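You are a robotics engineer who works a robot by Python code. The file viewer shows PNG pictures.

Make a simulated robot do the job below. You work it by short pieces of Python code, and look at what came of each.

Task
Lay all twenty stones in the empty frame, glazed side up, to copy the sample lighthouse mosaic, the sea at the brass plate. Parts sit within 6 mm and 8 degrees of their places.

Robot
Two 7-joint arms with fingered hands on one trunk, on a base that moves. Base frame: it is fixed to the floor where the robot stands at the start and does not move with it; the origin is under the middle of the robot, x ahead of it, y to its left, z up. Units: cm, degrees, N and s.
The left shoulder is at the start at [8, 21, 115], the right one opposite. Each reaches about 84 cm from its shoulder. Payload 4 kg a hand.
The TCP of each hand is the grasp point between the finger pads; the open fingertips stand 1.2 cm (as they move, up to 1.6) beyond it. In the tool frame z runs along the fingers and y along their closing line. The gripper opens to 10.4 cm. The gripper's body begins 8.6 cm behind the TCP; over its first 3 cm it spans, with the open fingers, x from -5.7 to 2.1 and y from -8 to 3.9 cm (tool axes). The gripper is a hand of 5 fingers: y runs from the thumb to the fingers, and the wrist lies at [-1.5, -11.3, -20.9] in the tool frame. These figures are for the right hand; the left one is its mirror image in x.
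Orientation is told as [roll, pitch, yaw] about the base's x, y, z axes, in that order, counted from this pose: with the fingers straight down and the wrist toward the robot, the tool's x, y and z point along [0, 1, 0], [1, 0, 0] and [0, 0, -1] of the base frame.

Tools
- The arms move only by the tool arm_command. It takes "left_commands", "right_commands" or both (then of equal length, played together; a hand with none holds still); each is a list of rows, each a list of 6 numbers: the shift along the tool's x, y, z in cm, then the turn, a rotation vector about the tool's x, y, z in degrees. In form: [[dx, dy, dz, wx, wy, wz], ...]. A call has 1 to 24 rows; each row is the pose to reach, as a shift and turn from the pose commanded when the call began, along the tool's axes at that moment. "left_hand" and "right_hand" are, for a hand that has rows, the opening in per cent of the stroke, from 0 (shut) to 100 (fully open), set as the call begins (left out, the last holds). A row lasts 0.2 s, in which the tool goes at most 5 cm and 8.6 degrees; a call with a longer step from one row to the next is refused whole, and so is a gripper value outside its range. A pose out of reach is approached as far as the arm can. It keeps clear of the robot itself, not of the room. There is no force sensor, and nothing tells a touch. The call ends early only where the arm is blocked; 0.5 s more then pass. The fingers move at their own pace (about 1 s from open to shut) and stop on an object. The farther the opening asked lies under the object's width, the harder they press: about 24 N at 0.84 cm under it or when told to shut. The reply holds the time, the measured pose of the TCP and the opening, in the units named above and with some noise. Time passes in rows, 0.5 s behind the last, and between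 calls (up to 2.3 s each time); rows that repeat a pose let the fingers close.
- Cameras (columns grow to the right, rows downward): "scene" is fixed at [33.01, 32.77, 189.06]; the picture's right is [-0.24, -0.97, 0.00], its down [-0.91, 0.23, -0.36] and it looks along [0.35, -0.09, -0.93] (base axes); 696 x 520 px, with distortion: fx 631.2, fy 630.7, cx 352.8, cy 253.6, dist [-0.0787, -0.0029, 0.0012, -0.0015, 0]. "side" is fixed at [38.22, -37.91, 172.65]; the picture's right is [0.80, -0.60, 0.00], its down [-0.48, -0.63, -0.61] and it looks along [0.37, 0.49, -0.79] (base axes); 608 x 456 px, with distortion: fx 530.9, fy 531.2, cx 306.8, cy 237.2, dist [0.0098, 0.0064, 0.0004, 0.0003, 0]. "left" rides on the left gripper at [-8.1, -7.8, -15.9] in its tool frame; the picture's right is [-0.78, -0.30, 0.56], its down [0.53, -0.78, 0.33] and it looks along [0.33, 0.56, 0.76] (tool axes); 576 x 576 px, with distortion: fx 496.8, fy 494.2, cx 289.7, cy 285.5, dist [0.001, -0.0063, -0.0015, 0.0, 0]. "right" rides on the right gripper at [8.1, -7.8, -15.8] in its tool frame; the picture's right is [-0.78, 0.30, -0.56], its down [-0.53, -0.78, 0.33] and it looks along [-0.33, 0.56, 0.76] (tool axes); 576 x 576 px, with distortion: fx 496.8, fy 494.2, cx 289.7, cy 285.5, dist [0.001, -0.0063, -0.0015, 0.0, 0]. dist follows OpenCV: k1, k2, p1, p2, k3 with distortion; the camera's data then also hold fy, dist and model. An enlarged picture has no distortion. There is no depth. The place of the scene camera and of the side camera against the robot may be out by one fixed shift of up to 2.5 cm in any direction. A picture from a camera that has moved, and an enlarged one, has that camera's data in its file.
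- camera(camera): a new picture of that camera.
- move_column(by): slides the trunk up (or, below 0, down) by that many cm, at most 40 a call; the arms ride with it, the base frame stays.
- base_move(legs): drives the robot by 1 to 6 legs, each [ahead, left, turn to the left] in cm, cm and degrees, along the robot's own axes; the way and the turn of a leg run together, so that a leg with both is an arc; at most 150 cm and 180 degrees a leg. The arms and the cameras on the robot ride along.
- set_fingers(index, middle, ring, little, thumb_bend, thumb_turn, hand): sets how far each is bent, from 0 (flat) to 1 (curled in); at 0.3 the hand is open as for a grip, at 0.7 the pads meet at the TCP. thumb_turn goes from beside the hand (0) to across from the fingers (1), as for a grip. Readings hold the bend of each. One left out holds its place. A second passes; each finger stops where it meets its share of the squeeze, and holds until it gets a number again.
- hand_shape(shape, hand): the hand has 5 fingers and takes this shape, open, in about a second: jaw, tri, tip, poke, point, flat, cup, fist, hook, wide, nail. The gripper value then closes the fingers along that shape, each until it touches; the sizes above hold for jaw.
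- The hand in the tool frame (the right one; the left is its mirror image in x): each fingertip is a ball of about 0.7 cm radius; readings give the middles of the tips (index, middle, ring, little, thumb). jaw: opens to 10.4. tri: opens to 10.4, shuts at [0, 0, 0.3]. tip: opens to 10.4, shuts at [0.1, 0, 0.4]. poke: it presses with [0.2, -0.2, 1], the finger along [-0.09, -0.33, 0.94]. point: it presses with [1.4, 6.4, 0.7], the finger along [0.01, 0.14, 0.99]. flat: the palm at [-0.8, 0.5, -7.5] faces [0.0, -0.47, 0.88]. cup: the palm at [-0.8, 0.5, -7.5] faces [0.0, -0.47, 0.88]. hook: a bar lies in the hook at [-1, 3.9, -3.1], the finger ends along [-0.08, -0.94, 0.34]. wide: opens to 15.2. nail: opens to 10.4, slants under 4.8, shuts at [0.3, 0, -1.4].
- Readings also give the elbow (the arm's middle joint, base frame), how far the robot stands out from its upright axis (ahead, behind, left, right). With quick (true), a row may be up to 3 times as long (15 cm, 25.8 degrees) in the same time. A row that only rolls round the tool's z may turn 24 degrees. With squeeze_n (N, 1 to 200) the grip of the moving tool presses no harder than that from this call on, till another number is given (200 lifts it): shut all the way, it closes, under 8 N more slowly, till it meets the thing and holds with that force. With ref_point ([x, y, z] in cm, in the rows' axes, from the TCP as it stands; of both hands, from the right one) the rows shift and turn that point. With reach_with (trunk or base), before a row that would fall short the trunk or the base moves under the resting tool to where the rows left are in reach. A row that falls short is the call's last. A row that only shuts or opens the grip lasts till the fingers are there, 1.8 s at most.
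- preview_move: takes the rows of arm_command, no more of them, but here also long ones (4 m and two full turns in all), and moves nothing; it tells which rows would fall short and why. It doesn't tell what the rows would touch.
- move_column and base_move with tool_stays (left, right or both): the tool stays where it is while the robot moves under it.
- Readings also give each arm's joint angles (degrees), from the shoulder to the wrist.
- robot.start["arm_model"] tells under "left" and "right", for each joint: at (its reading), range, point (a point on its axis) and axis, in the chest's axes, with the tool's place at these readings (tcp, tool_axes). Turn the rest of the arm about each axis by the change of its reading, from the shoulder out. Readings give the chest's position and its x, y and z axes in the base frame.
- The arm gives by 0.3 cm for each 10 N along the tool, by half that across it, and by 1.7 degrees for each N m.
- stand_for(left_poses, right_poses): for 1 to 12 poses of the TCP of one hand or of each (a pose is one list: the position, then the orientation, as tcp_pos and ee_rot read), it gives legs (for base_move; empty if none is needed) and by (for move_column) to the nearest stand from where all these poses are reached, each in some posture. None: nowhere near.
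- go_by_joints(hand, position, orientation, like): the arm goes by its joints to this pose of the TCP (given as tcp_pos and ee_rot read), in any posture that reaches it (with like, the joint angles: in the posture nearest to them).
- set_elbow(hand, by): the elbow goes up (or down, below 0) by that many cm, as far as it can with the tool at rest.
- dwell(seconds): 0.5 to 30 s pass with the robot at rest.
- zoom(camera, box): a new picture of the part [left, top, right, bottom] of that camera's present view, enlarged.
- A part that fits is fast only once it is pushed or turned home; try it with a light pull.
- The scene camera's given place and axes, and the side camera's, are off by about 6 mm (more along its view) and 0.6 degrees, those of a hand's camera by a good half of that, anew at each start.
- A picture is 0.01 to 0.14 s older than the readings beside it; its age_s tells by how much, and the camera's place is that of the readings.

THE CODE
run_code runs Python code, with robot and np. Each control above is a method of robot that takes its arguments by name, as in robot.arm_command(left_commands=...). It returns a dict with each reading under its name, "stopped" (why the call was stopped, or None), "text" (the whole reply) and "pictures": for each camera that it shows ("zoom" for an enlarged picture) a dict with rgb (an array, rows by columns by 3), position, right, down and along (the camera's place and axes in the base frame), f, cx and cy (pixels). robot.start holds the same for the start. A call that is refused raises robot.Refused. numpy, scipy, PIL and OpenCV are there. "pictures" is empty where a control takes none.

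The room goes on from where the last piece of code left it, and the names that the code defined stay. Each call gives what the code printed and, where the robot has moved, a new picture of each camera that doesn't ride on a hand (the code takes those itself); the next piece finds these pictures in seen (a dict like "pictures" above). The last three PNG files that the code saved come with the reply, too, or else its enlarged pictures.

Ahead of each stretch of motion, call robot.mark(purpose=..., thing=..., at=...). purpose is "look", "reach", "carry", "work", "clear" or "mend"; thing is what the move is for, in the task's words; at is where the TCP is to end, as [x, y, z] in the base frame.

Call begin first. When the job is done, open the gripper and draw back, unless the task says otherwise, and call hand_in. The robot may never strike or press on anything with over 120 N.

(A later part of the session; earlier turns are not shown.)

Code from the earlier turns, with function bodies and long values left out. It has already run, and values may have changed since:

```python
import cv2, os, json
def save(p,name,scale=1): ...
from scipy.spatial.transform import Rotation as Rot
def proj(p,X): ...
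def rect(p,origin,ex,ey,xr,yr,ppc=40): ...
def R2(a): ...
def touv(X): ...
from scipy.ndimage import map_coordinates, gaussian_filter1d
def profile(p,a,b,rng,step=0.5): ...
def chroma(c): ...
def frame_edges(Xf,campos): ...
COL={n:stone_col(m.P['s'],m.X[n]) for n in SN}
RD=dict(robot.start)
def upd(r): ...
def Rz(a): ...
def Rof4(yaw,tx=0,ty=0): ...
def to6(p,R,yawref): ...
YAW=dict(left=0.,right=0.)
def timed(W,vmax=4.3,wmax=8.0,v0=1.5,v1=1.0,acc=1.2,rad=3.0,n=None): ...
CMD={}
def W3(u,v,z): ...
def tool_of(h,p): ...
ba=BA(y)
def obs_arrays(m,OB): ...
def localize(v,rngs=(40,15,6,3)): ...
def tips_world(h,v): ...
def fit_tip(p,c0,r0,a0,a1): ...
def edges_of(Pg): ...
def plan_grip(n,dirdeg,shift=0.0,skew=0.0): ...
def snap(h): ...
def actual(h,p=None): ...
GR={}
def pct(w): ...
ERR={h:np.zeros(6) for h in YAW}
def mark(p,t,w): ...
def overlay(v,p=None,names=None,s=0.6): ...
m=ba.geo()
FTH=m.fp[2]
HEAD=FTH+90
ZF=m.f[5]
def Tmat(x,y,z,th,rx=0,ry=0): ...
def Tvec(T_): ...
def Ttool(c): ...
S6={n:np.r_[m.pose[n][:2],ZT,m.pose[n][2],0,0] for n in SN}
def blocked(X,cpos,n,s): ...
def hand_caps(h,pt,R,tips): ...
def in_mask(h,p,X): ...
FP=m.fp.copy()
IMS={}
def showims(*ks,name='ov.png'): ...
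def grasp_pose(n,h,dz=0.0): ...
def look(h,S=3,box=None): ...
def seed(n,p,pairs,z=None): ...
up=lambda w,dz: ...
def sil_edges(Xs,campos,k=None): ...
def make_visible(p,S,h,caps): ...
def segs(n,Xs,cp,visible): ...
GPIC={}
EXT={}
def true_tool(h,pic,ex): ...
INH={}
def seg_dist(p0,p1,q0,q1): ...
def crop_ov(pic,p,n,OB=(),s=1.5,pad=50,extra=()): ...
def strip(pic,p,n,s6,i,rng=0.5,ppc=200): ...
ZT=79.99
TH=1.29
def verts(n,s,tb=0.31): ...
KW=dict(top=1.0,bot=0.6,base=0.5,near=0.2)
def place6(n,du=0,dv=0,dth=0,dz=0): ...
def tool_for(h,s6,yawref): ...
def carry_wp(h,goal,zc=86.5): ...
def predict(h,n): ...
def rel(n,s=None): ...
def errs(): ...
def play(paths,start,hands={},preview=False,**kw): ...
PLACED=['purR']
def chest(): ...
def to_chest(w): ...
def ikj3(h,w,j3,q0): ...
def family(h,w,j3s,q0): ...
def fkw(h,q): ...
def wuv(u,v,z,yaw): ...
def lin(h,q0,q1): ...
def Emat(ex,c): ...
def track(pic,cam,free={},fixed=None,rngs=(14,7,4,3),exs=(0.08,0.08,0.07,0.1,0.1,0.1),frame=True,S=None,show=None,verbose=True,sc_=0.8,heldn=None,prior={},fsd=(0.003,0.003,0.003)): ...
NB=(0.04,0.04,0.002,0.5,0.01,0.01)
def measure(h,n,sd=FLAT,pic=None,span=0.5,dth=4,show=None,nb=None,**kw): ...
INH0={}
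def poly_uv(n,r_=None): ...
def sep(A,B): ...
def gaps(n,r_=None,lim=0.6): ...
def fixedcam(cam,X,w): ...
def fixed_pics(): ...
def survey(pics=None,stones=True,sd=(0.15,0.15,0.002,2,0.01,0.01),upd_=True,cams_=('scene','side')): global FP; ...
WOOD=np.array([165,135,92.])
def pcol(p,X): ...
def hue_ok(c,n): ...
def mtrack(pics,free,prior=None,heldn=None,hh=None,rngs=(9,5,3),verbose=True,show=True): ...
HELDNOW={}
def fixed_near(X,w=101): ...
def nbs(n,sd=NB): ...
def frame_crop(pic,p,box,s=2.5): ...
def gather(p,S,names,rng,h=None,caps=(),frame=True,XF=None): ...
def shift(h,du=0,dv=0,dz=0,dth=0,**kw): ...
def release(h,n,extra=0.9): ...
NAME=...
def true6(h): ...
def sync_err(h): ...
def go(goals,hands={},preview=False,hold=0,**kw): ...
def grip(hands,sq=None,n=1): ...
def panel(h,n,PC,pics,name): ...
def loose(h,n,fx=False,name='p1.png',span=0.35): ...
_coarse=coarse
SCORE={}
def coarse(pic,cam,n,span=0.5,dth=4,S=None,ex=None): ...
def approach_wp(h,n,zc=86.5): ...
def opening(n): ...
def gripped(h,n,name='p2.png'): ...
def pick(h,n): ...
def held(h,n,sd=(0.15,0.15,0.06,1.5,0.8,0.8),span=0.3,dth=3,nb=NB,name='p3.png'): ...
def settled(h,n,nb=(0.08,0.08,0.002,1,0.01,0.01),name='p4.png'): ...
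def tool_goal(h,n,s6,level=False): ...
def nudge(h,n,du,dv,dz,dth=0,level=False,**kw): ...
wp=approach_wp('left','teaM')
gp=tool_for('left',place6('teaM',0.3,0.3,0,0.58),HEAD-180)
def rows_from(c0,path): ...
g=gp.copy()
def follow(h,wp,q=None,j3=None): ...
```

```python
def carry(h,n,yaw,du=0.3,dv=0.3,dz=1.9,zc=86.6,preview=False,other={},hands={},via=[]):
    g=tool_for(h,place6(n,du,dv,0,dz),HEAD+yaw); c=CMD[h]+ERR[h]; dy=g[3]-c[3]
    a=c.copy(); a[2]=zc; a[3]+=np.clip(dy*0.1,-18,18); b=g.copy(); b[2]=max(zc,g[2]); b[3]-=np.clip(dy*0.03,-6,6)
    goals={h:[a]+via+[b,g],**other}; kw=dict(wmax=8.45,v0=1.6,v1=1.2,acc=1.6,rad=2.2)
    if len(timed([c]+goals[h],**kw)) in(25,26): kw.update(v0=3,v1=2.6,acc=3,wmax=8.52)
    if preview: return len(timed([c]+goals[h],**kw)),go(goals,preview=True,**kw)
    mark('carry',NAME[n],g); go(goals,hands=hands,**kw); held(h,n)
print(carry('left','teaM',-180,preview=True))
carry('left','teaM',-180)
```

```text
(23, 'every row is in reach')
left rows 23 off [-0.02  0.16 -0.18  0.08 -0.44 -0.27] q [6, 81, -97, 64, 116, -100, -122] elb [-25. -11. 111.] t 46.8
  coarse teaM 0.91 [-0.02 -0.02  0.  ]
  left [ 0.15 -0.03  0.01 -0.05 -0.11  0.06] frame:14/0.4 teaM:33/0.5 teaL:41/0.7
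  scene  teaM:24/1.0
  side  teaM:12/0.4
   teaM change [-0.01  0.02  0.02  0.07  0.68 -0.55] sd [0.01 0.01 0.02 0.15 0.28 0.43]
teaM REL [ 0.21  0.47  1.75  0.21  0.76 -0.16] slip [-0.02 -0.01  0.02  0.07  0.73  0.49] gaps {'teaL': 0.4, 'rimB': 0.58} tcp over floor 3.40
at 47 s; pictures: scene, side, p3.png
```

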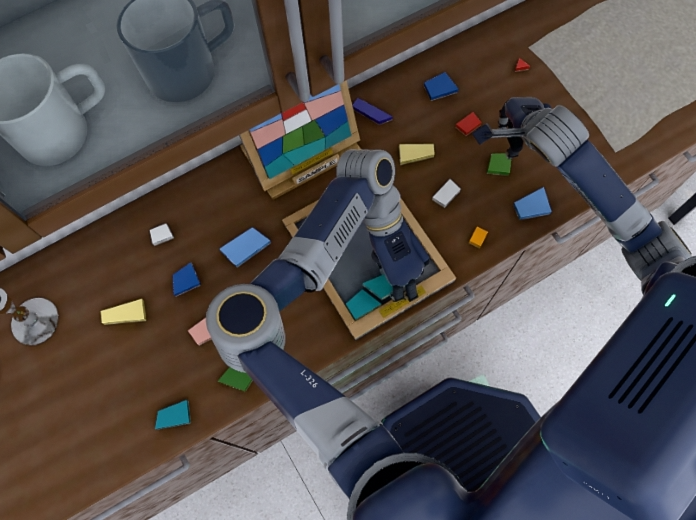

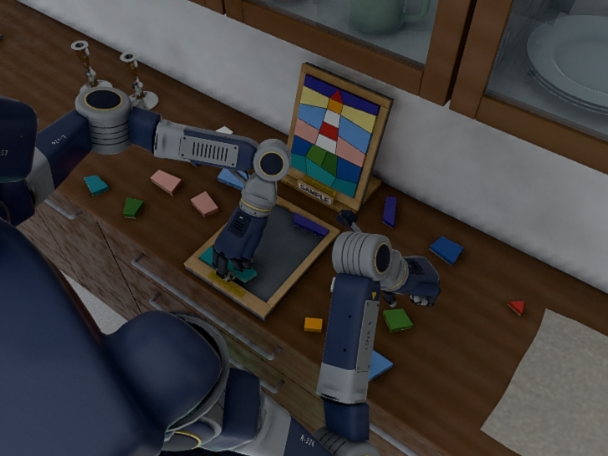

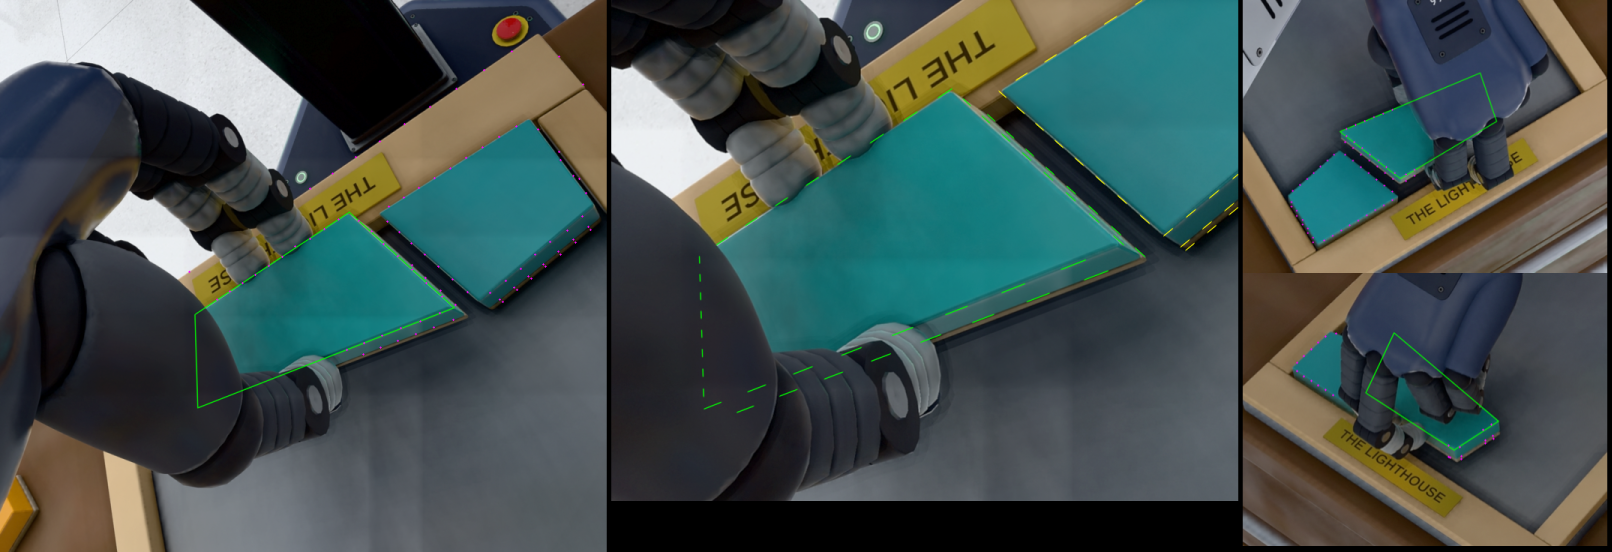

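```python
def seat(h,n,du,dv,tz,off=(0.25,0.25),dth=0,other={},hands={}):
    """down beside the place, then across; tz = TCP height over the frame's floor"""
    dz=rel(n)[2]+tz-(true6(h)[2]-ZF)
    g=tool_goal(h,n,place6(n,du,dv,dth,dz)); a=tool_goal(h,n,place6(n,du+off[0],dv+off[1],dth,dz)); a0=a.copy(); a0[2]=max(a[2],true6(h)[2]-0.35)
    mark('carry',NAME[n],g); go({h:[a0,a,g],**other},hands=hands,vmax=0.55,v0=0.55,v1=0.2,acc=0.2,rad=0.12); held(h,n,nb=(0.08,0.08,0.002,1,0.01,0.01))
seat('left','teaM',-0.09,-0.06,2.15)
```

```text
left rows 4 off [-0.11  0.03  0.06  0.06 -0.01 -0.11] q [7, 81, -99, 65, 117, -98, -122] elb [-25. -12. 110.] t 47.9
  coarse teaM 0.92 [ 0.01 -0.06  0.75]
  left [ 0.15 -0.1   0.02  0.06 -0.09  0.01] frame:11/0.4 teaM:28/0.5 teaL:32/0.4
  scene  teaM:13/0.4
  side  teaM:4/2.7
   teaM change [-0.05  0.09 -0.02 -0.13  0.52 -0.04] sd [0.02 0.02 0.03 0.23 0.4  0.53]
teaM REL [-0.13 -0.04  0.52 -0.06  0.77  0.31] slip [-0.12 -0.03 -0.02 -0.06  0.19  0.49] gaps {'teaL': -0.11, 'rimB': 0.07} tcp over floor 2.21
at 48 s; pictures: scene, side, p3.png
```

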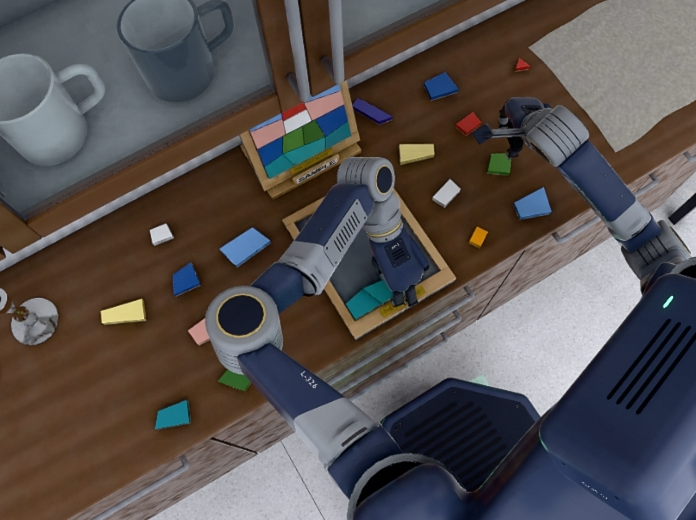

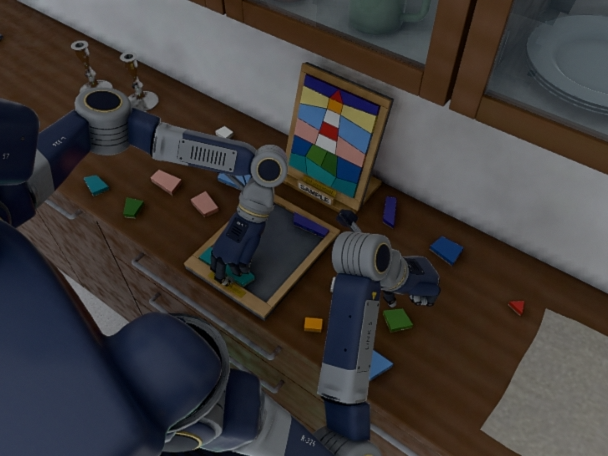

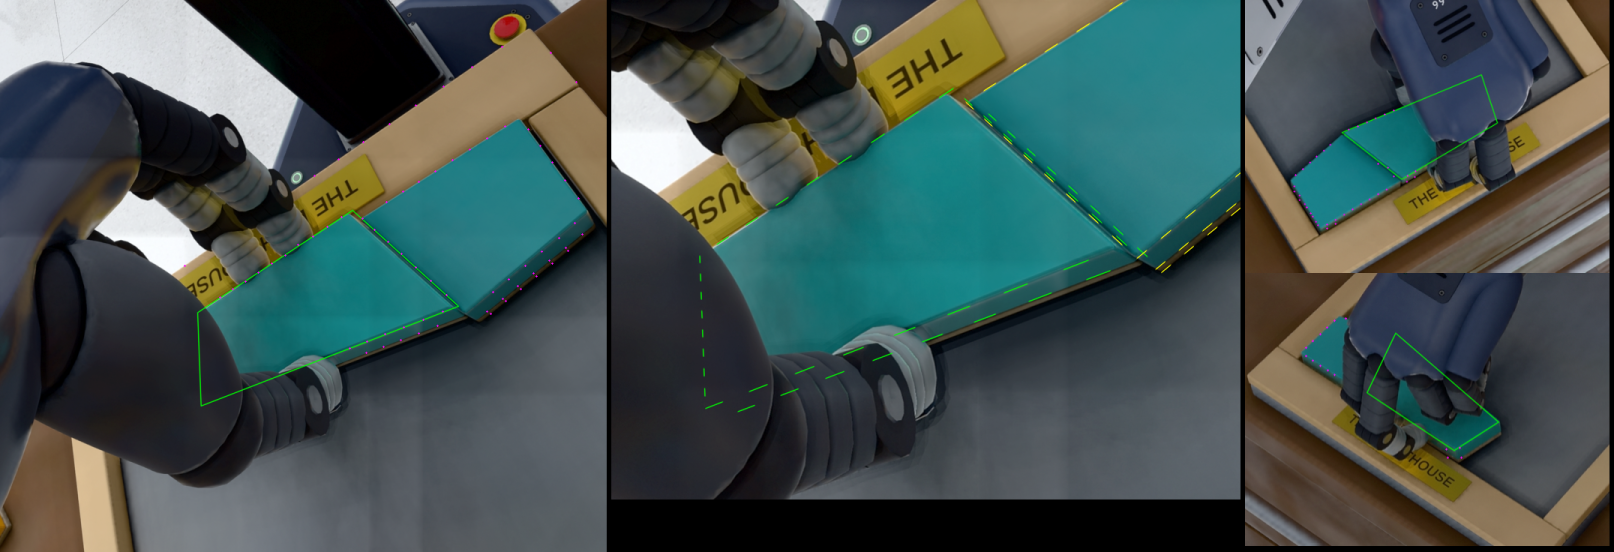

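```python
def coarse(pic,cam,n,span=0.5,dth=4,S=None,ex=None,pen=0.0):
    S=S or S6; h=cam if cam in YAW else None; p=ba.cam(dict(cam=cam,p=pic,tag='_',stand=0),ba.d,ba.sh,ba.st,{} if ex is None else {'_':ex})
    caps=hand_caps(h,*tool_of(h,pic),RD[h+'_fingertips']) if h else (); Xs=verts(n,S[n]); Pp=[];Nn=[];Wt=[]
    for i,j,kind,a,b in segs(n,Xs,p['position'],make_visible(p,S,h,caps)):
        t=np.diff(proj(p,Xs[[i,j]]),axis=0)[0]; t/=np.linalg.norm(t)
        for k in(a*.75+b*.25,a*.25+b*.75): Pp.append(Xs[i]+(Xs[j]-Xs[i])*k); Nn.append([t[1],-t[0]]); Wt.append(KW[kind])
    if len(Pp)<6: print('coarse: too little seen'); SCORE[n]=0; return S[n]
    Pp=np.array(Pp);Nn=np.array(Nn);Wt=np.array(Wt); im=cv2.GaussianBlur(np.sqrt(pic['rgb'].astype(np.float32)),(0,0),1.6)
    gx=cv2.Sobel(im,-1,1,0)/8; gy=cv2.Sobel(im,-1,0,1)/8; best=(-9,)
    k=int(span/0.03); g1=np.arange(-k,k+1)*0.03; D=np.stack(np.meshgrid(g1,g1),-1).reshape(-1,2); D=np.c_[D,np.zeros(len(D))]; k=int(dth/0.6)
    for a in np.arange(-k,k+1)*0.6:
        Q=(Pp-S[n][:3])@Rz(a).T+S[n][:3]; uv=proj(p,(Q[None]+D[:,None]).reshape(-1,3)).reshape(len(D),-1,2).astype(np.float32)
        g=cv2.remap(gx,uv[...,0],uv[...,1],cv2.INTER_LINEAR)*Nn[None,:,0,None]+cv2.remap(gy,uv[...,0],uv[...,1],cv2.INTER_LINEAR)*Nn[None,:,1,None]
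        s0=(np.tanh(np.linalg.norm(g,axis=2)/0.4)*Wt).sum(1)/Wt.sum(); s1=s0-pen*(np.minimum(np.linalg.norm(D,axis=1),0.25)+0.04*abs(a)); i=s1.argmax()
        if s1[i]>best[0]: best=(s1[i],np.r_[D[i],a,0,0],s0[i])
    SCORE[n]=best[2]; print('  coarse',n,round(best[2],2),best[1][[0,1,3]].round(2)); return S[n]+best[1]
def held(h,n,sd=(0.05,0.05,0.05,0.8,0.7,0.7),span=0.3,dth=3.7,nb=NB,name='p3.png'):
    Tt=Ttool(actual(h)); a=Tvec(Tt@INH[h]); a0=Tvec(Tt@INH0[h]); a[[2,4,5]]=a0[[2,4,5]]; S6[n]=a.copy()
    pics={h:look(h)}; pics.update(fixed_near(a[:3])); S6[n]=coarse(pics[h],h,n,span,dth,pen=0.6); a[[0,1,3]]=0.5*(a+S6[n])[[0,1,3]]
    PC=mtrack(pics,{n:sd,**nbs(n,nb)},prior={n:a},heldn=n,hh=h); INH[h]=np.linalg.inv(true_tool(h,pics[h],EXT[h]))@Tmat(*S6[n]); sync_err(h)
    print(n,'REL',rel(n).round(2),'slip',Tvec(np.linalg.inv(INH0[h])@INH[h]).round(2),'gaps',gaps(n),'tcp over floor %.2f'%(true6(h)[2]-ZF)); panel(h,n,PC,pics,name)
def settled(h,n,nb=(0.08,0.08,0.002,1,0.01,0.01),name='p4.png'):
    S6[n][2]=ZF; S6[n][4:]=0; a=S6[n].copy(); HELDNOW.pop(h,None)
    pics={h:look(h)}; pics.update(fixed_near(a[:3])); S6[n]=coarse(pics[h],h,n,0.4,3.8,pen=0.2,ex=EXT[h])
    PC=mtrack(pics,{n:(0.2,0.2,0.004,2,0.03,0.03),**nbs(n,nb)},prior={n:a},hh=h); sync_err(h)
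    if n not in PLACED: PLACED.append(n)
    print(n,'SETTLED',rel(n).round(2),'gaps',gaps(n)); panel(h,n,PC,pics,name)
S6['teaM'][:2]+=R2(FTH)@[0.11,0]
release('left','teaM'); print(rel('teaL').round(2))
```

```text
coarse teaM 0.97 [0.03 0.   0.  ]
  left [ 0.03 -0.14 -0.27 -0.03  0.02  0.04] frame:9/0.5 teaM:21/0.1 teaL:23/0.6
  scene  teaM:17/0.2
  side  teaM:1/1.3
   teaM change [ 0.03 -0.05  0.   -0.03 -0.    0.  ] sd [0.01 0.03 0.   0.12 0.03 0.03]
   teaL change [ 0.01 -0.04  0.    0.14 -0.    0.  ] sd [0.01 0.01 0.   0.12 0.01 0.01]
teaM SETTLED [ 0.03 -0.02  0.   -0.09 -0.    0.  ] gaps {'teaL': 0.02, 'rimB': 0.09}
[ 0.11  0.04 -0.   -0.11 -0.    0.  ]
at 49 s; pictures: scene, side, p4.png
```

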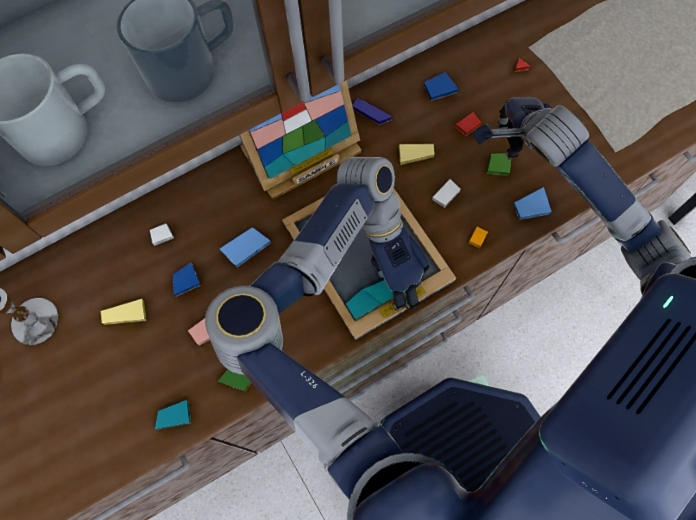

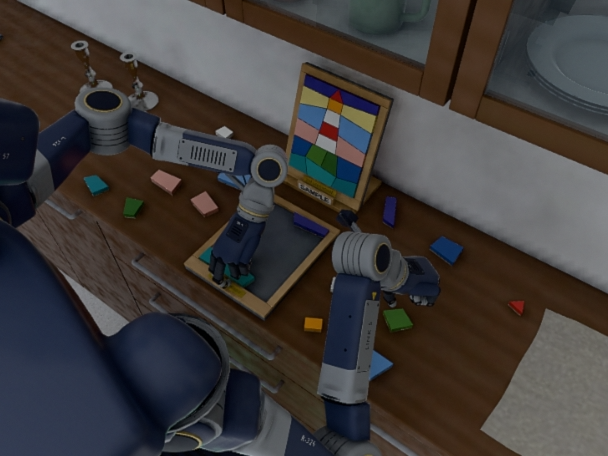

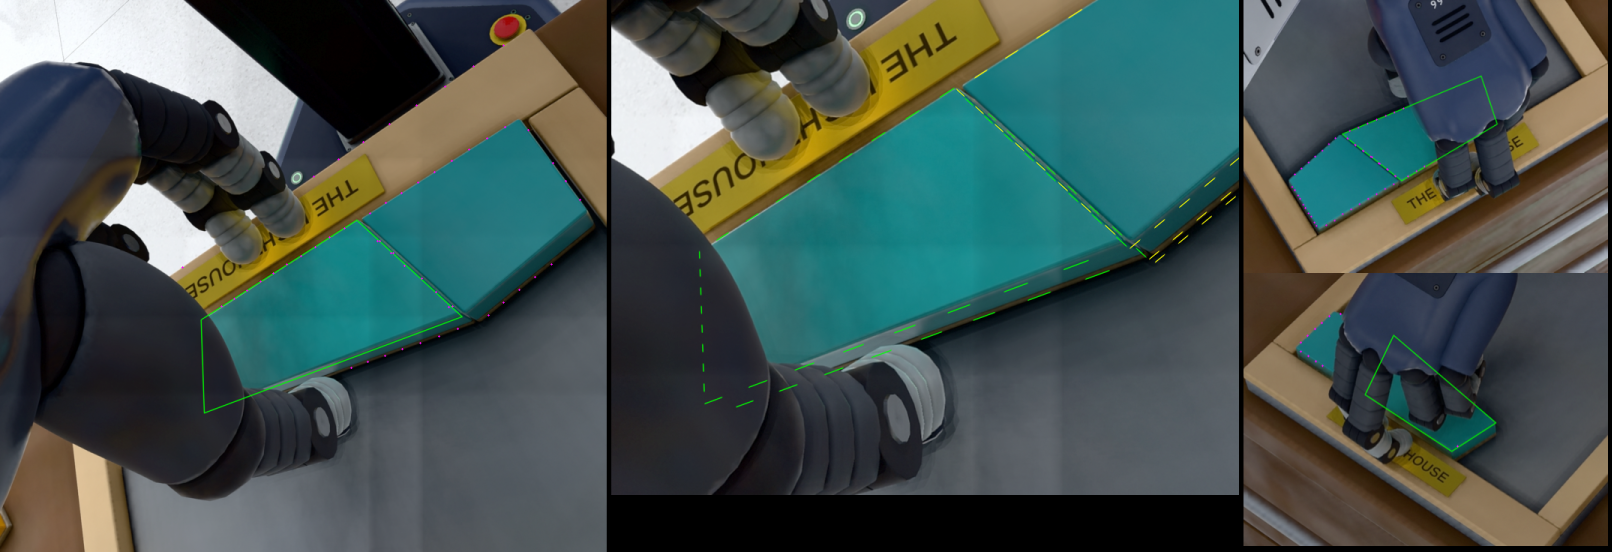

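```python
def find_edge(p,A,B,k0,k1,rng,inside=None,col=None,mode='step',gmin=2.0,ctol=0.07,dirv=None):
    a,b=proj(p,[A+(B-A)*k0,A+(B-A)*k1])
    if np.linalg.norm(b-a)<2: return None
    o=profile(p,a,b,rng+5)
    if o is None: return None
    s,pr,nn=o; mid=(a+b)/2
    if inside is not None and (proj(p,inside)[0]-mid)@nn>0: pr=pr[::-1]; nn=-nn
    if mode=='dark': g=gaussian_filter1d(np.log(pr.sum(1)+10),3,order=2)*400
    else:
        G=gaussian_filter1d(pr,1.6,axis=0,order=1)*2
        g=np.linalg.norm(G,axis=1) if dirv is None else G@(np.asarray(dirv)/np.linalg.norm(dirv))
    ok=(np.abs(s)<=rng); ok[1:-1]&=(g[1:-1]>=g[:-2])&(g[1:-1]>=g[2:]); ok&=g>gmin
    if col is not None: ok&=np.linalg.norm(np.roll(chroma(pr),7,0)-chroma(col),axis=1)<ctol
    if not ok.any(): return None
    i=np.argmax(np.where(ok,g*(1-0.3*(s/rng)**2),0)); den=g[i-1]-2*g[i]+g[i+1]
    return mid+nn*(s[i]+(0.25*(g[i-1]-g[i+1])/den if den<0 else 0)),g[i]
def sil_edges(Xs,campos,k=None):
    k=k or (3 if len(Xs) in(6,9) else 4); up_=Xs[0]-Xs[k]; E=[]
    for i in range(k):
        j=(i+1)%k; nn=np.cross(Xs[j]-Xs[i],up_); nn/=np.linalg.norm(nn); w=campos-Xs[i]; s=nn@w/np.linalg.norm(w)
        if s<-0.01: E.append((i,j,'top'))
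        elif len(Xs)==2*k:
            if s>0.08: E.append((k+i,k+j,'bot'))
        else:
            if s>0.04: E.append((2*k+i,2*k+j,'base'))
            if s>0.12: E.append((i,j,'near'))
            if s>0.18: E.append((k+i,k+j,'bot'))
    return E
def gather(p,S,names,rng,h=None,caps=(),frame=True,XF=None):
    OB=[]; cp=p['position']; visible=make_visible(p,S,h,caps)
    for n in names:
        Xs=verts(n,S[n]); k=len(m.poly[n]); ct=Xs[:k].mean(0)
        for i,j,kind,a,b in segs(n,Xs,cp,visible):
            Xm=Xs[i%k]+(Xs[j%k]-Xs[i%k])*(a+b)/2; dd=ct-Xm
            if not hue_ok(pcol(p,Xm+dd/np.linalg.norm(dd)*0.35),n): continue
            if kind=='top': e=find_edge(p,Xs[i],Xs[j],a,b,rng,Xs.mean(0),COL[n],ctol=0.16,gmin=2.0)
            elif kind=='near': e=find_edge(p,Xs[i],Xs[j],a,b,min(rng,3.5),gmin=1.2)
            elif kind=='base': e=find_edge(p,Xs[i],Xs[j],a,b,min(rng,5),ct,gmin=1.5,dirv=(-1,-1,-1))
            elif n[:3] in('whi','yel','pnk'): continue
            else: e=find_edge(p,Xs[i],Xs[j],a,b,min(rng,4),ct,gmin=1.2,dirv=chroma([125,115,100])-chroma(COL[n]))
            if e: OB.append((n,i,j,e[0],KW[kind]*min(1,e[1]/4)))
    if frame:
        for i,j in frame_edges(XF,cp):
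            ks=np.linspace(0.02,0.98,21); vis=[visible(XF[i]+(XF[j]-XF[i])*a,None) for a in ks]
            for a,b,va,vb in zip(ks,ks[1:],vis,vis[1:]):
                if not(va and vb): continue
                t=(a+b)/2; i0,j0=i%4,j%4; o_=XF[i0]+(XF[j0]-XF[i0])*t; i_=XF[8+i0]+(XF[8+j0]-XF[8+i0])*t
                ins=(i_*0.85+o_*0.15) if i>=8 else (o_*0.85+i_*0.15); c=pcol(p,ins); top=(i//4)%2==0
                if c is None or np.linalg.norm(chroma(c)-chroma(WOOD))>0.08 or c.sum()<190: continue
                e=find_edge(p,XF[i],XF[j],a,b,max(rng,4)*1.5,(o_+i_)/2,WOOD,ctol=0.085,gmin=5) if top else find_edge(p,XF[i],XF[j],a,b,max(rng,4),(o_+i_)/2,gmin=2.5,dirv=(-0.8,-0.45,0.1))
                if e: OB.append(('frame',i,j,e[0],0.8 if top else 0.5))
    return OB
def survey(name='sv.png',sd=(0.1,0.1,0.002,1.5,0.01,0.01)):
    pics=fixed_pics(); PC=mtrack(pics,{n:sd for n in PLACED},rngs=(5,4,3),verbose=False)
    for n in PLACED: print(' ',n,rel(n)[[0,1,3]].round(2),gaps(n,lim=0.45))
    U3=np.r_[R2(FP[2])[:,0],0]; V3=np.r_[R2(FP[2])[:,1],0]; ims=[]
    for c in('scene','side'):
        im=rect(PC[c],W3(0,0,ZF+TH),U3,V3,(-10.5,10.5),(-12.5,12.5),34); im=(255*(im/255.)**0.8).astype(np.uint8)
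        for n in PLACED:
            Q=poly_uv(n); q=np.c_[(Q[:,0]+10.5)*34,(12.5-Q[:,1])*34]
            for a in q: cv2.circle(im,tuple((a*16).round().astype(int).tolist()),24,(0,255,0),-1,cv2.LINE_AA,4)
        ims.append(im)
    save(np.hstack(ims),name)
ERR['left']=np.clip(ERR['left'],-0.1,0.1)
for dd,py in((90,-95),(-90,68)):
    GR['bluL']=plan_grip('bluL',dd); GR['bluL']['pickyaw']=py; wp=approach_wp('left','bluL')+[grasp_pose('bluL','left')]
    print(dd,round(wp[-1][3]-HEAD),go(dict(left=wp),preview=True))
```

```text
90 -95 left hand would fall short: row 14, 15 (row 14: joint 4 at its end (1 is at the shoulder); short by 2.3 cm and 0.0 degrees; the last pose is in reach with the trunk moved by -5.0 cm; with reach_with the robot looks for a place from which the rows are in reach)
-90 67 every row is in reach
at 49 s; pictures: scene, side
```

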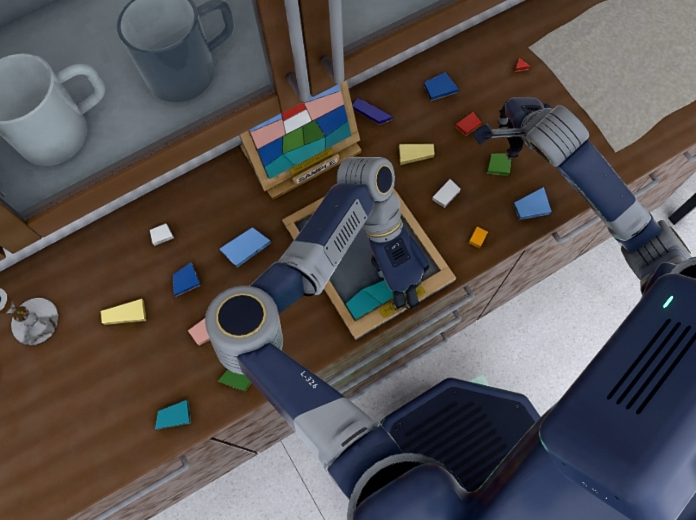

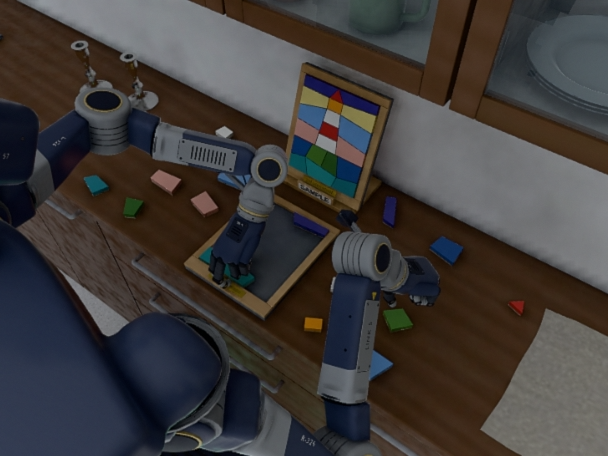

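```python
def approach(h,n,dirdeg=None,pickyaw=0,other={},hands={},zc=86.5,**gk):
    if dirdeg is not None: GR[n]=plan_grip(n,dirdeg,**gk); GR[n]['pickyaw']=pickyaw
    ERR[h]=np.clip(ERR[h],-0.1,0.1)*[1,1,0.5,0.5,0.5,0.5]
    wp=approach_wp(h,n,zc); dy=wp[-1][3]-CMD[h][3]
    if len(wp)==3: wp[0][3]+=np.clip(dy*0.08,-12,12); wp[1][3]-=np.clip(dy*0.04,-8,8)
    kw=dict(wmax=8.45,v0=1.8,v1=1.2,acc=1.6,rad=2.2)
    if len(timed([CMD[h]]+wp,**kw)) in(25,26): kw.update(v0=3,v1=2.6,acc=3,wmax=8.52)
    t=go({h:wp+[grasp_pose(n,h)],**other},preview=True,**kw); print(n,'pick yaw',round(wp[-1][3]-HEAD),t)
    if 'every row' not in t: return False
    mark('reach',NAME[n],wp[-1]); go({h:wp,**other},hands={h:opening(n),**hands},**kw); loose(h,n); return True
approach('left','teaR',0)
survey()
```

```text
teaR pick yaw -9 every row is in reach
left rows 22 off [-0.08 -0.01  0.16  0.03 -0.1  -0.21] q [100, 91, -113, 100, 99, -31, -18] elb [-49. -48. 117.] t 54.9
  coarse teaR 0.98 [-0.09  0.    0.  ]
  left [ 0.07  0.    0.1  -0.05  0.05  0.  ] grnD:15/0.1 teaR:53/0.2 yelR:34/0.3
   teaR change [-0.01  0.02 -0.    0.09  0.    0.  ] sd [0.01 0.02 0.   0.15 0.01 0.01]
teaR tcp over counter 4.32 hand off grasp [-0.02 -0.04  2.64 -0.06 -0.04 -0.25]
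  purR [ 0.06 -0.09  1.84] {'rimR': 0.03, 'rimT': 0.06}
  teaL [ 0.08  0.03 -0.21] {'teaM': -0.02, 'rimL': 0.19, 'rimB': 0.14}
  teaM [-0.04 -0.02  0.06] {'teaL': -0.02, 'rimB': 0.09}
at 55 s; pictures: scene, side, p1.png, sv.png
```

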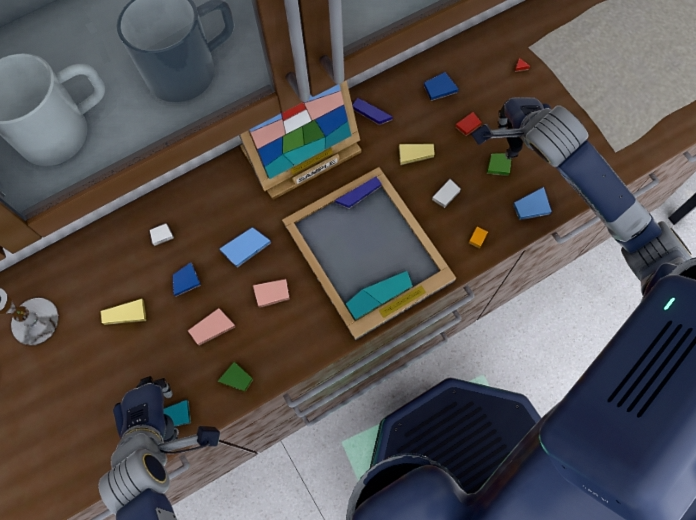

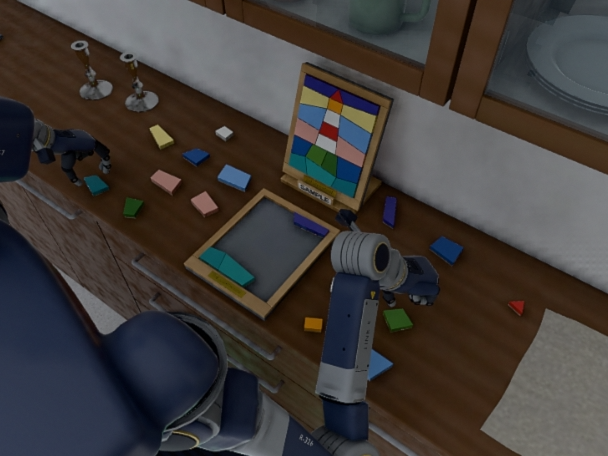

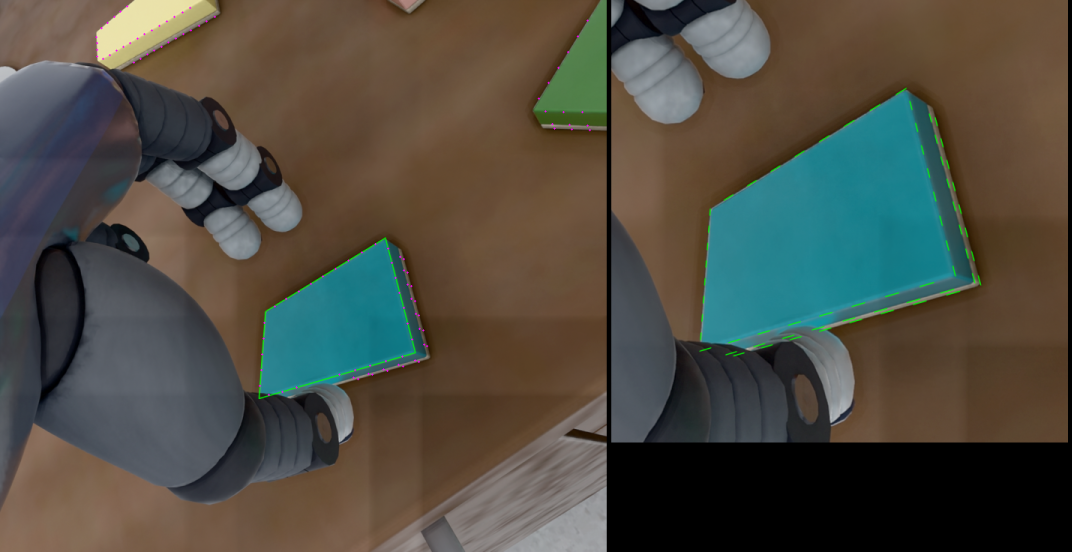

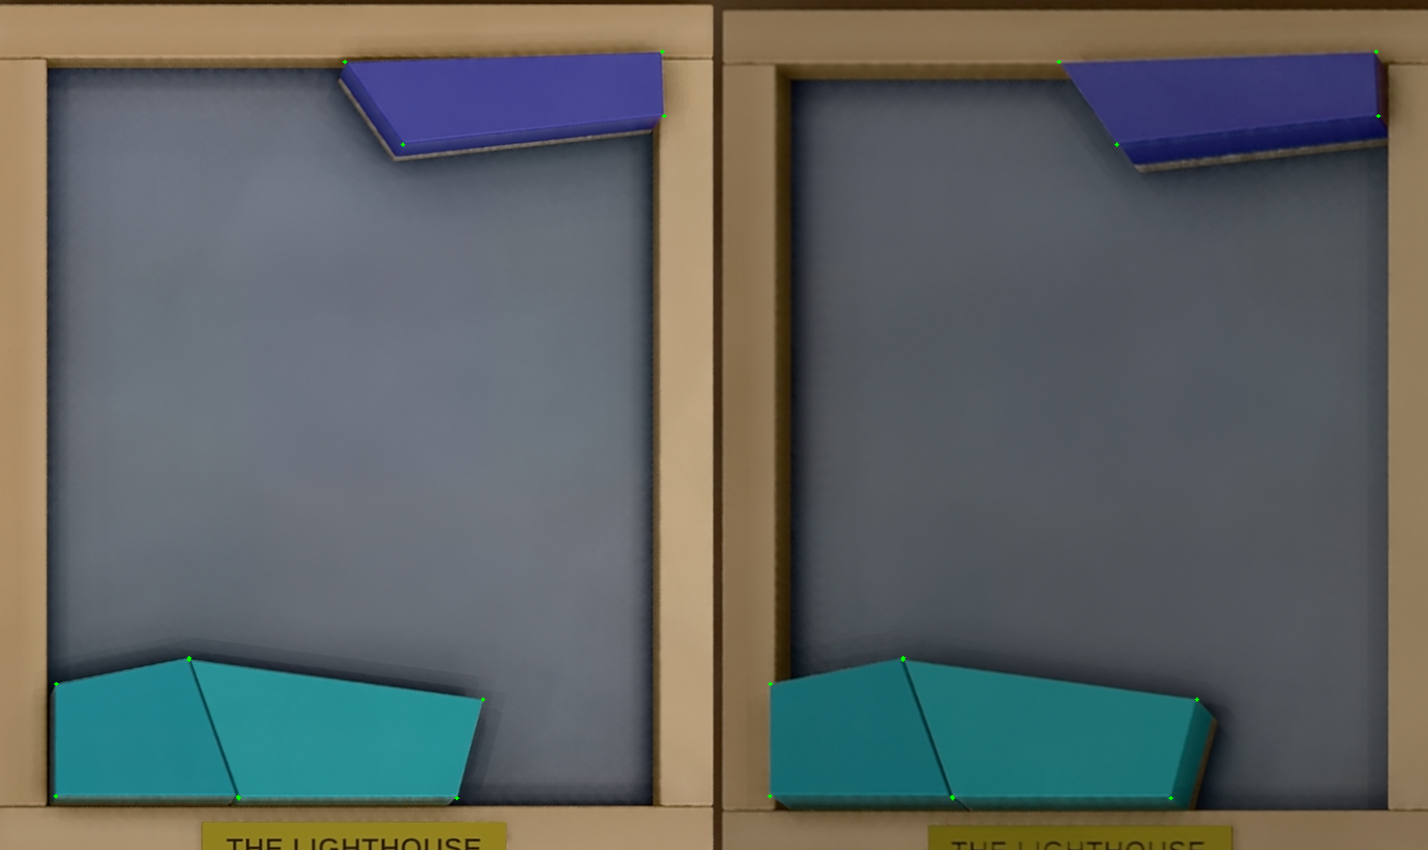

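```python
pick('left','teaR')
t=carry('left','teaR',11,preview=True); print(t)
if 'every row' in t[1] and SCORE['teaR']>0.8: carry('left','teaR',11,du=0.25,dv=0.3)
```

```text
left rows 3 off [-0.05 -0.06 -0.1  -0.07  0.22  0.38] q [99, 89, -116, 98, 95, -28, -17] elb [-49. -47. 115.] t 55.9
  coarse teaR 0.99 [ 0.   -0.09  0.  ]
  left [ 0.02  0.09  0.04 -0.02  0.06 -0.02] grnD:14/0.3 teaR:55/0.1 yelR:16/0.4
   teaR change [ 0.01  0.   -0.   -0.06  0.    0.  ] sd [0.02 0.02 0.   0.13 0.01 0.01]
teaR tcp over counter 1.61 hand off grasp [-0.06  0.03 -0.07 -0.02  0.29  0.37]
  coarse teaR 0.94 [ 0.03 -0.09  3.  ]
  left [ 0.01  0.08  0.01 -0.02  0.02  0.01] grnD:14/0.2 teaR:39/0.4 yelR:16/0.4
  scene  teaR:28/0.3
  side  teaR:33/0.2
   teaR change [ 0.07 -0.03 -0.01  2.63 -0.27  0.21] sd [0.01 0.01 0.01 0.17 0.18 0.3 ]
teaR IN HAND [-0.07 -0.05  1.6 ] tips [[-0.93, 2.04, 0.31], [0.91, 1.97, 0.35], [-0.04, -2.38, 0.31]] span-w 0.99
(15, 'every row is in reach')
left rows 15 off [ 0.   -0.2  -0.07  0.11 -0.16  0.17] q [0, 67, -92, 102, 31, -104, 104] elb [-22. -13. 104.] t 61.6
  coarse teaR 0.83 [0. 0. 0.]
  left [ 0.06  0.09 -0.03  0.    0.03 -0.  ] frame:37/0.2 teaR:36/0.2 purR:15/0.4
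  scene  teaR:3/0.2
  side  teaR:9/0.3
   teaR change [-0.   -0.01 -0.   -0.42 -0.32  0.05] sd [0.01 0.01 0.02 0.21 0.28 0.46]
teaR REL [ 0.38  0.31  1.8  -0.32 -0.09  0.01] slip [ 0.01 -0.01 -0.   -0.42 -0.14 -0.29] gaps {'teaM': 0.41, 'rimR': -0.28, 'rimB': 0.41} tcp over floor 3.40
at 62 s; pictures: scene, side, p2.png, p3.png
```

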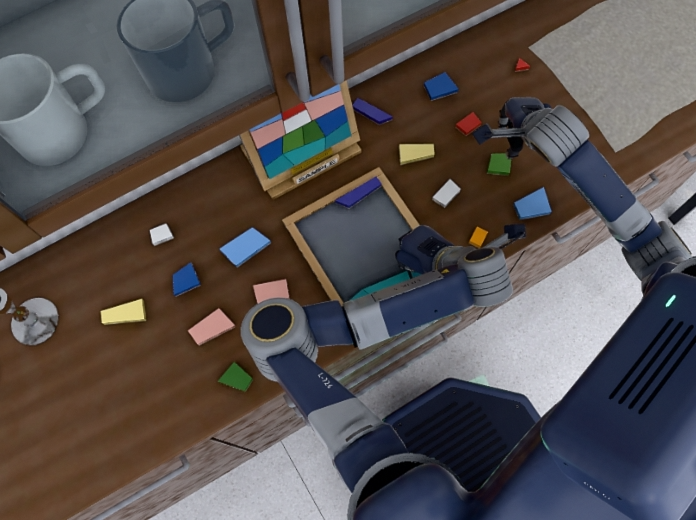

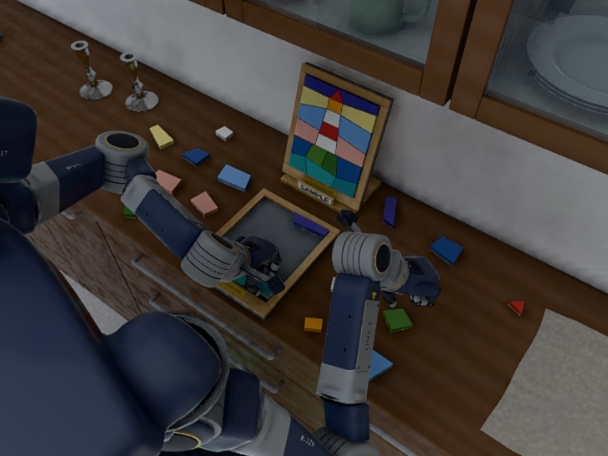

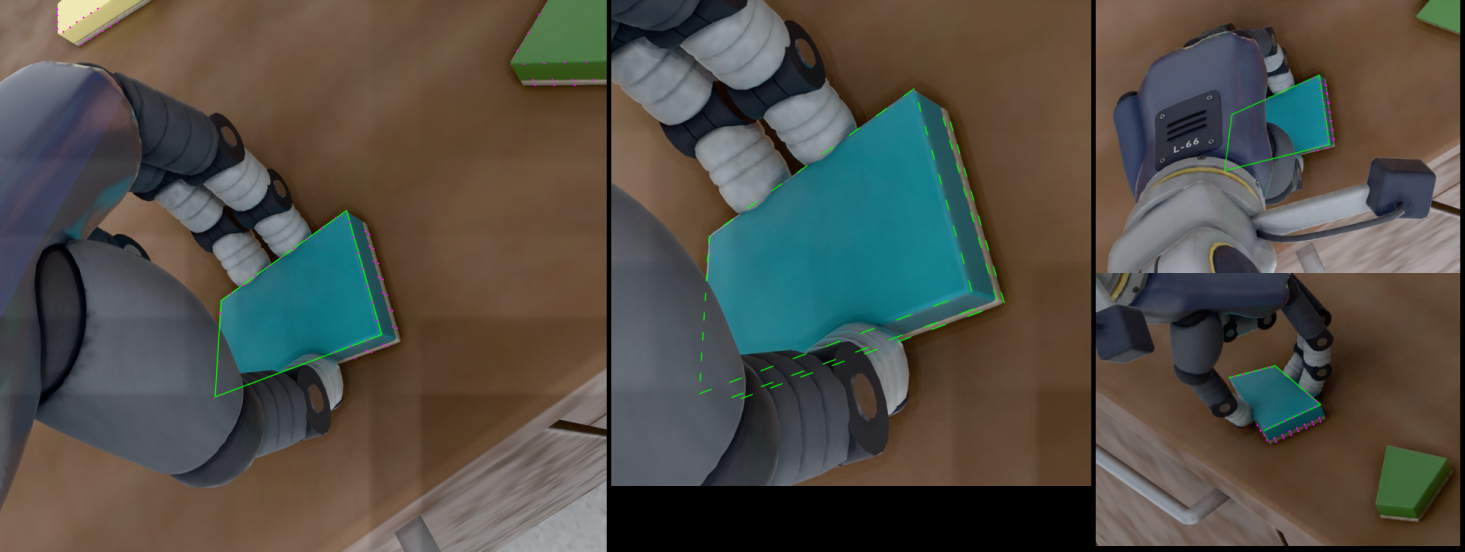

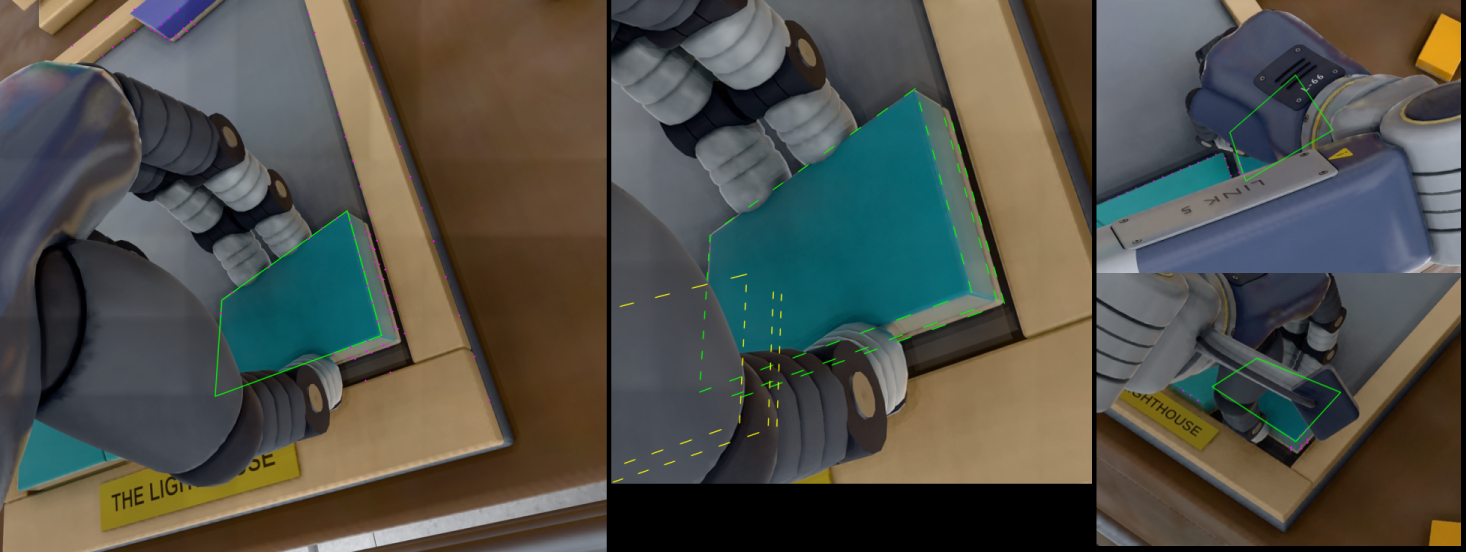

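```python
def seat(h,n,wps,dth=0,other={},hands={},level=False):
    """wps: (du,dv,TCP height over the frame's floor)"""
    c=true6(h); W=[]
    for du,dv,tz in wps: W.append(tool_goal(h,n,place6(n,du,dv,dth,rel(n)[2]+tz-(c[2]-ZF)),level=level))
    if W[0][2]<c[2]-0.5: a=W[0].copy(); a[2]=c[2]-0.3; W=[a]+W
    mark('carry',NAME[n],W[-1]); go({h:W,**other},hands=hands,vmax=0.4,v0=0.5,v1=0.2,acc=0.15,rad=0.1); held(h,n,nb=(0.08,0.08,0.002,1,0.01,0.01))
seat('left','teaR',[(0.28,0.2,2.52),(-0.15,0.12,2.48),(-0.14,0.08,2.2),(-0.13,-0.04,2.17)])
```

```text
left rows 5 off [-0.    0.04  0.03 -0.31  0.07  0.  ] q [2, 65, -94, 102, 30, -103, 104] elb [-23. -14. 103.] t 62.9
  coarse teaR 0.92 [-0.03  0.03 -1.2 ]
  left [ 0.03  0.02 -0.01  0.02 -0.03  0.02] frame:34/0.3 teaR:36/0.5
  scene  teaR:3/1.2
  side  teaR:7/0.2
   teaR change [-0.01 -0.01  0.02 -0.6  -0.09  0.58] sd [0.01 0.02 0.03 0.22 0.31 0.49]
   teaM change [ 0.01  0.    0.   -0.62  0.    0.  ] sd [0.01 0.08 0.   0.16 0.01 0.01]
teaR REL [-0.2  -0.01  0.61 -1.48  0.12  0.58] slip [-0.   -0.03  0.02 -1.62 -0.58  0.09] gaps {'teaM': -0.11, 'rimR': 0.26, 'rimB': 0.04} tcp over floor 2.19
at 63 s; pictures: scene, side, p3.png
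```

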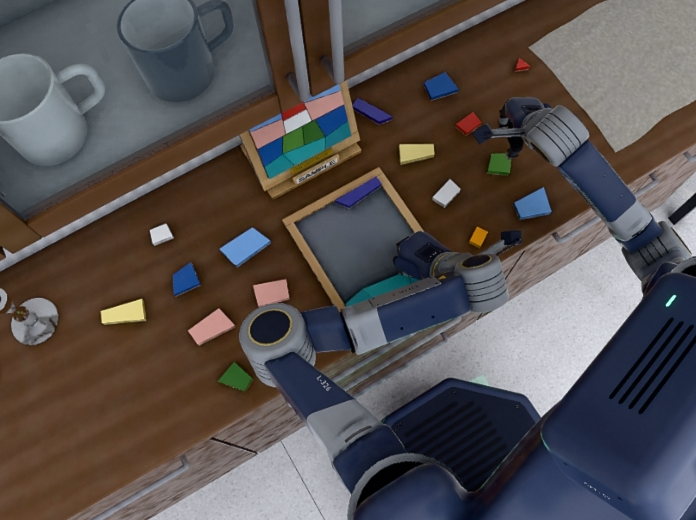

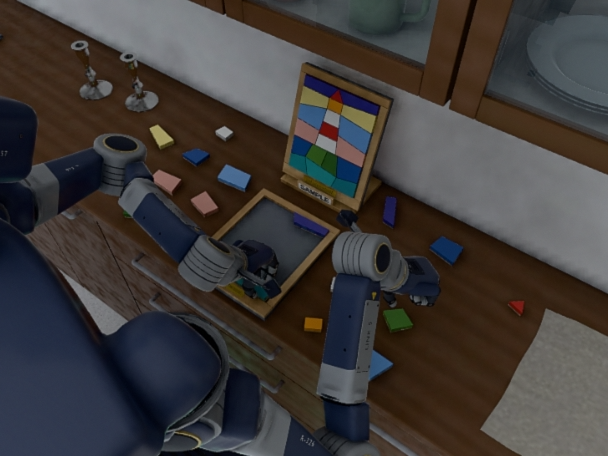

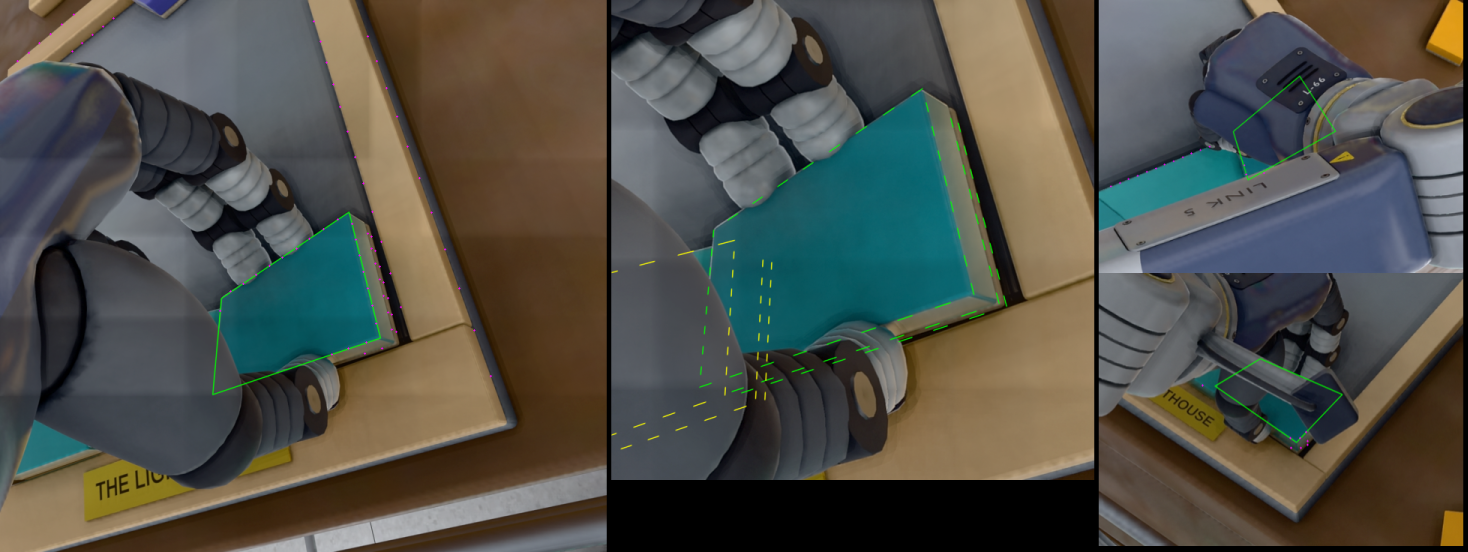

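```python
release('left','teaR')
if SCORE['teaR']>0.8 and np.abs(rel('teaR')[:2]).max()<0.35:
    approach('left','bluL',-90,68); survey()
```

```text
coarse teaR 0.99 [-0.03 -0.06  0.6 ]
  left [ 0.02  0.01 -0.    0.02 -0.02  0.  ] frame:34/0.2 teaM:1/0.1 teaR:28/0.1
  scene  
  side  teaR:4/0.5
   teaR change [-0.03 -0.09  0.    0.74 -0.   -0.  ] sd [0.02 0.01 0.   0.17 0.03 0.03]
teaR SETTLED [-0.12 -0.06  0.   -0.75 -0.   -0.  ] gaps {'teaM': 0.01, 'rimR': 0.22, 'rimB': 0.02}
bluL pick yaw 67 every row is in reach
left rows 13 off [-0.04  0.04  0.16 -0.09 -0.29 -0.09] q [36, 71, -83, 68, 33, -93, 97] elb [-38. -19. 105.] t 68.1
  coarse bluL 0.99 [-0.18  0.03  0.  ]
  left [ 0.06 -0.04 -0.03 -0.07 -0.03 -0.09] yelR:7/0.5 bluL:41/0.1 skyR:3/0.3 whiS:33/0.4
   bluL change [-0.05 -0.03 -0.   -0.12 -0.   -0.  ] sd [0.01 0.01 0.   0.14 0.01 0.01]
bluL tcp over counter 4.19 hand off grasp [ 0.1   0.01  2.51 -0.07 -0.23 -0.13]
  purR [ 0.06 -0.09  1.84] {'rimR': 0.03, 'rimT': 0.06}
  teaL [ 0.04  0.03 -0.54] {'teaM': -0.08, 'rimL': 0.14, 'rimB': 0.11}
  teaM [-0.17  0.01 -0.52] {'teaL': -0.08, 'teaR': 0.13, 'rimB': 0.09}
  teaR [-0.15 -0.08 -0.67] {'teaM': 0.13, 'rimR': 0.25, 'rimB': 0.01}
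at 68 s; pictures: scene, side, p4.png, p1.png, sv.png
```

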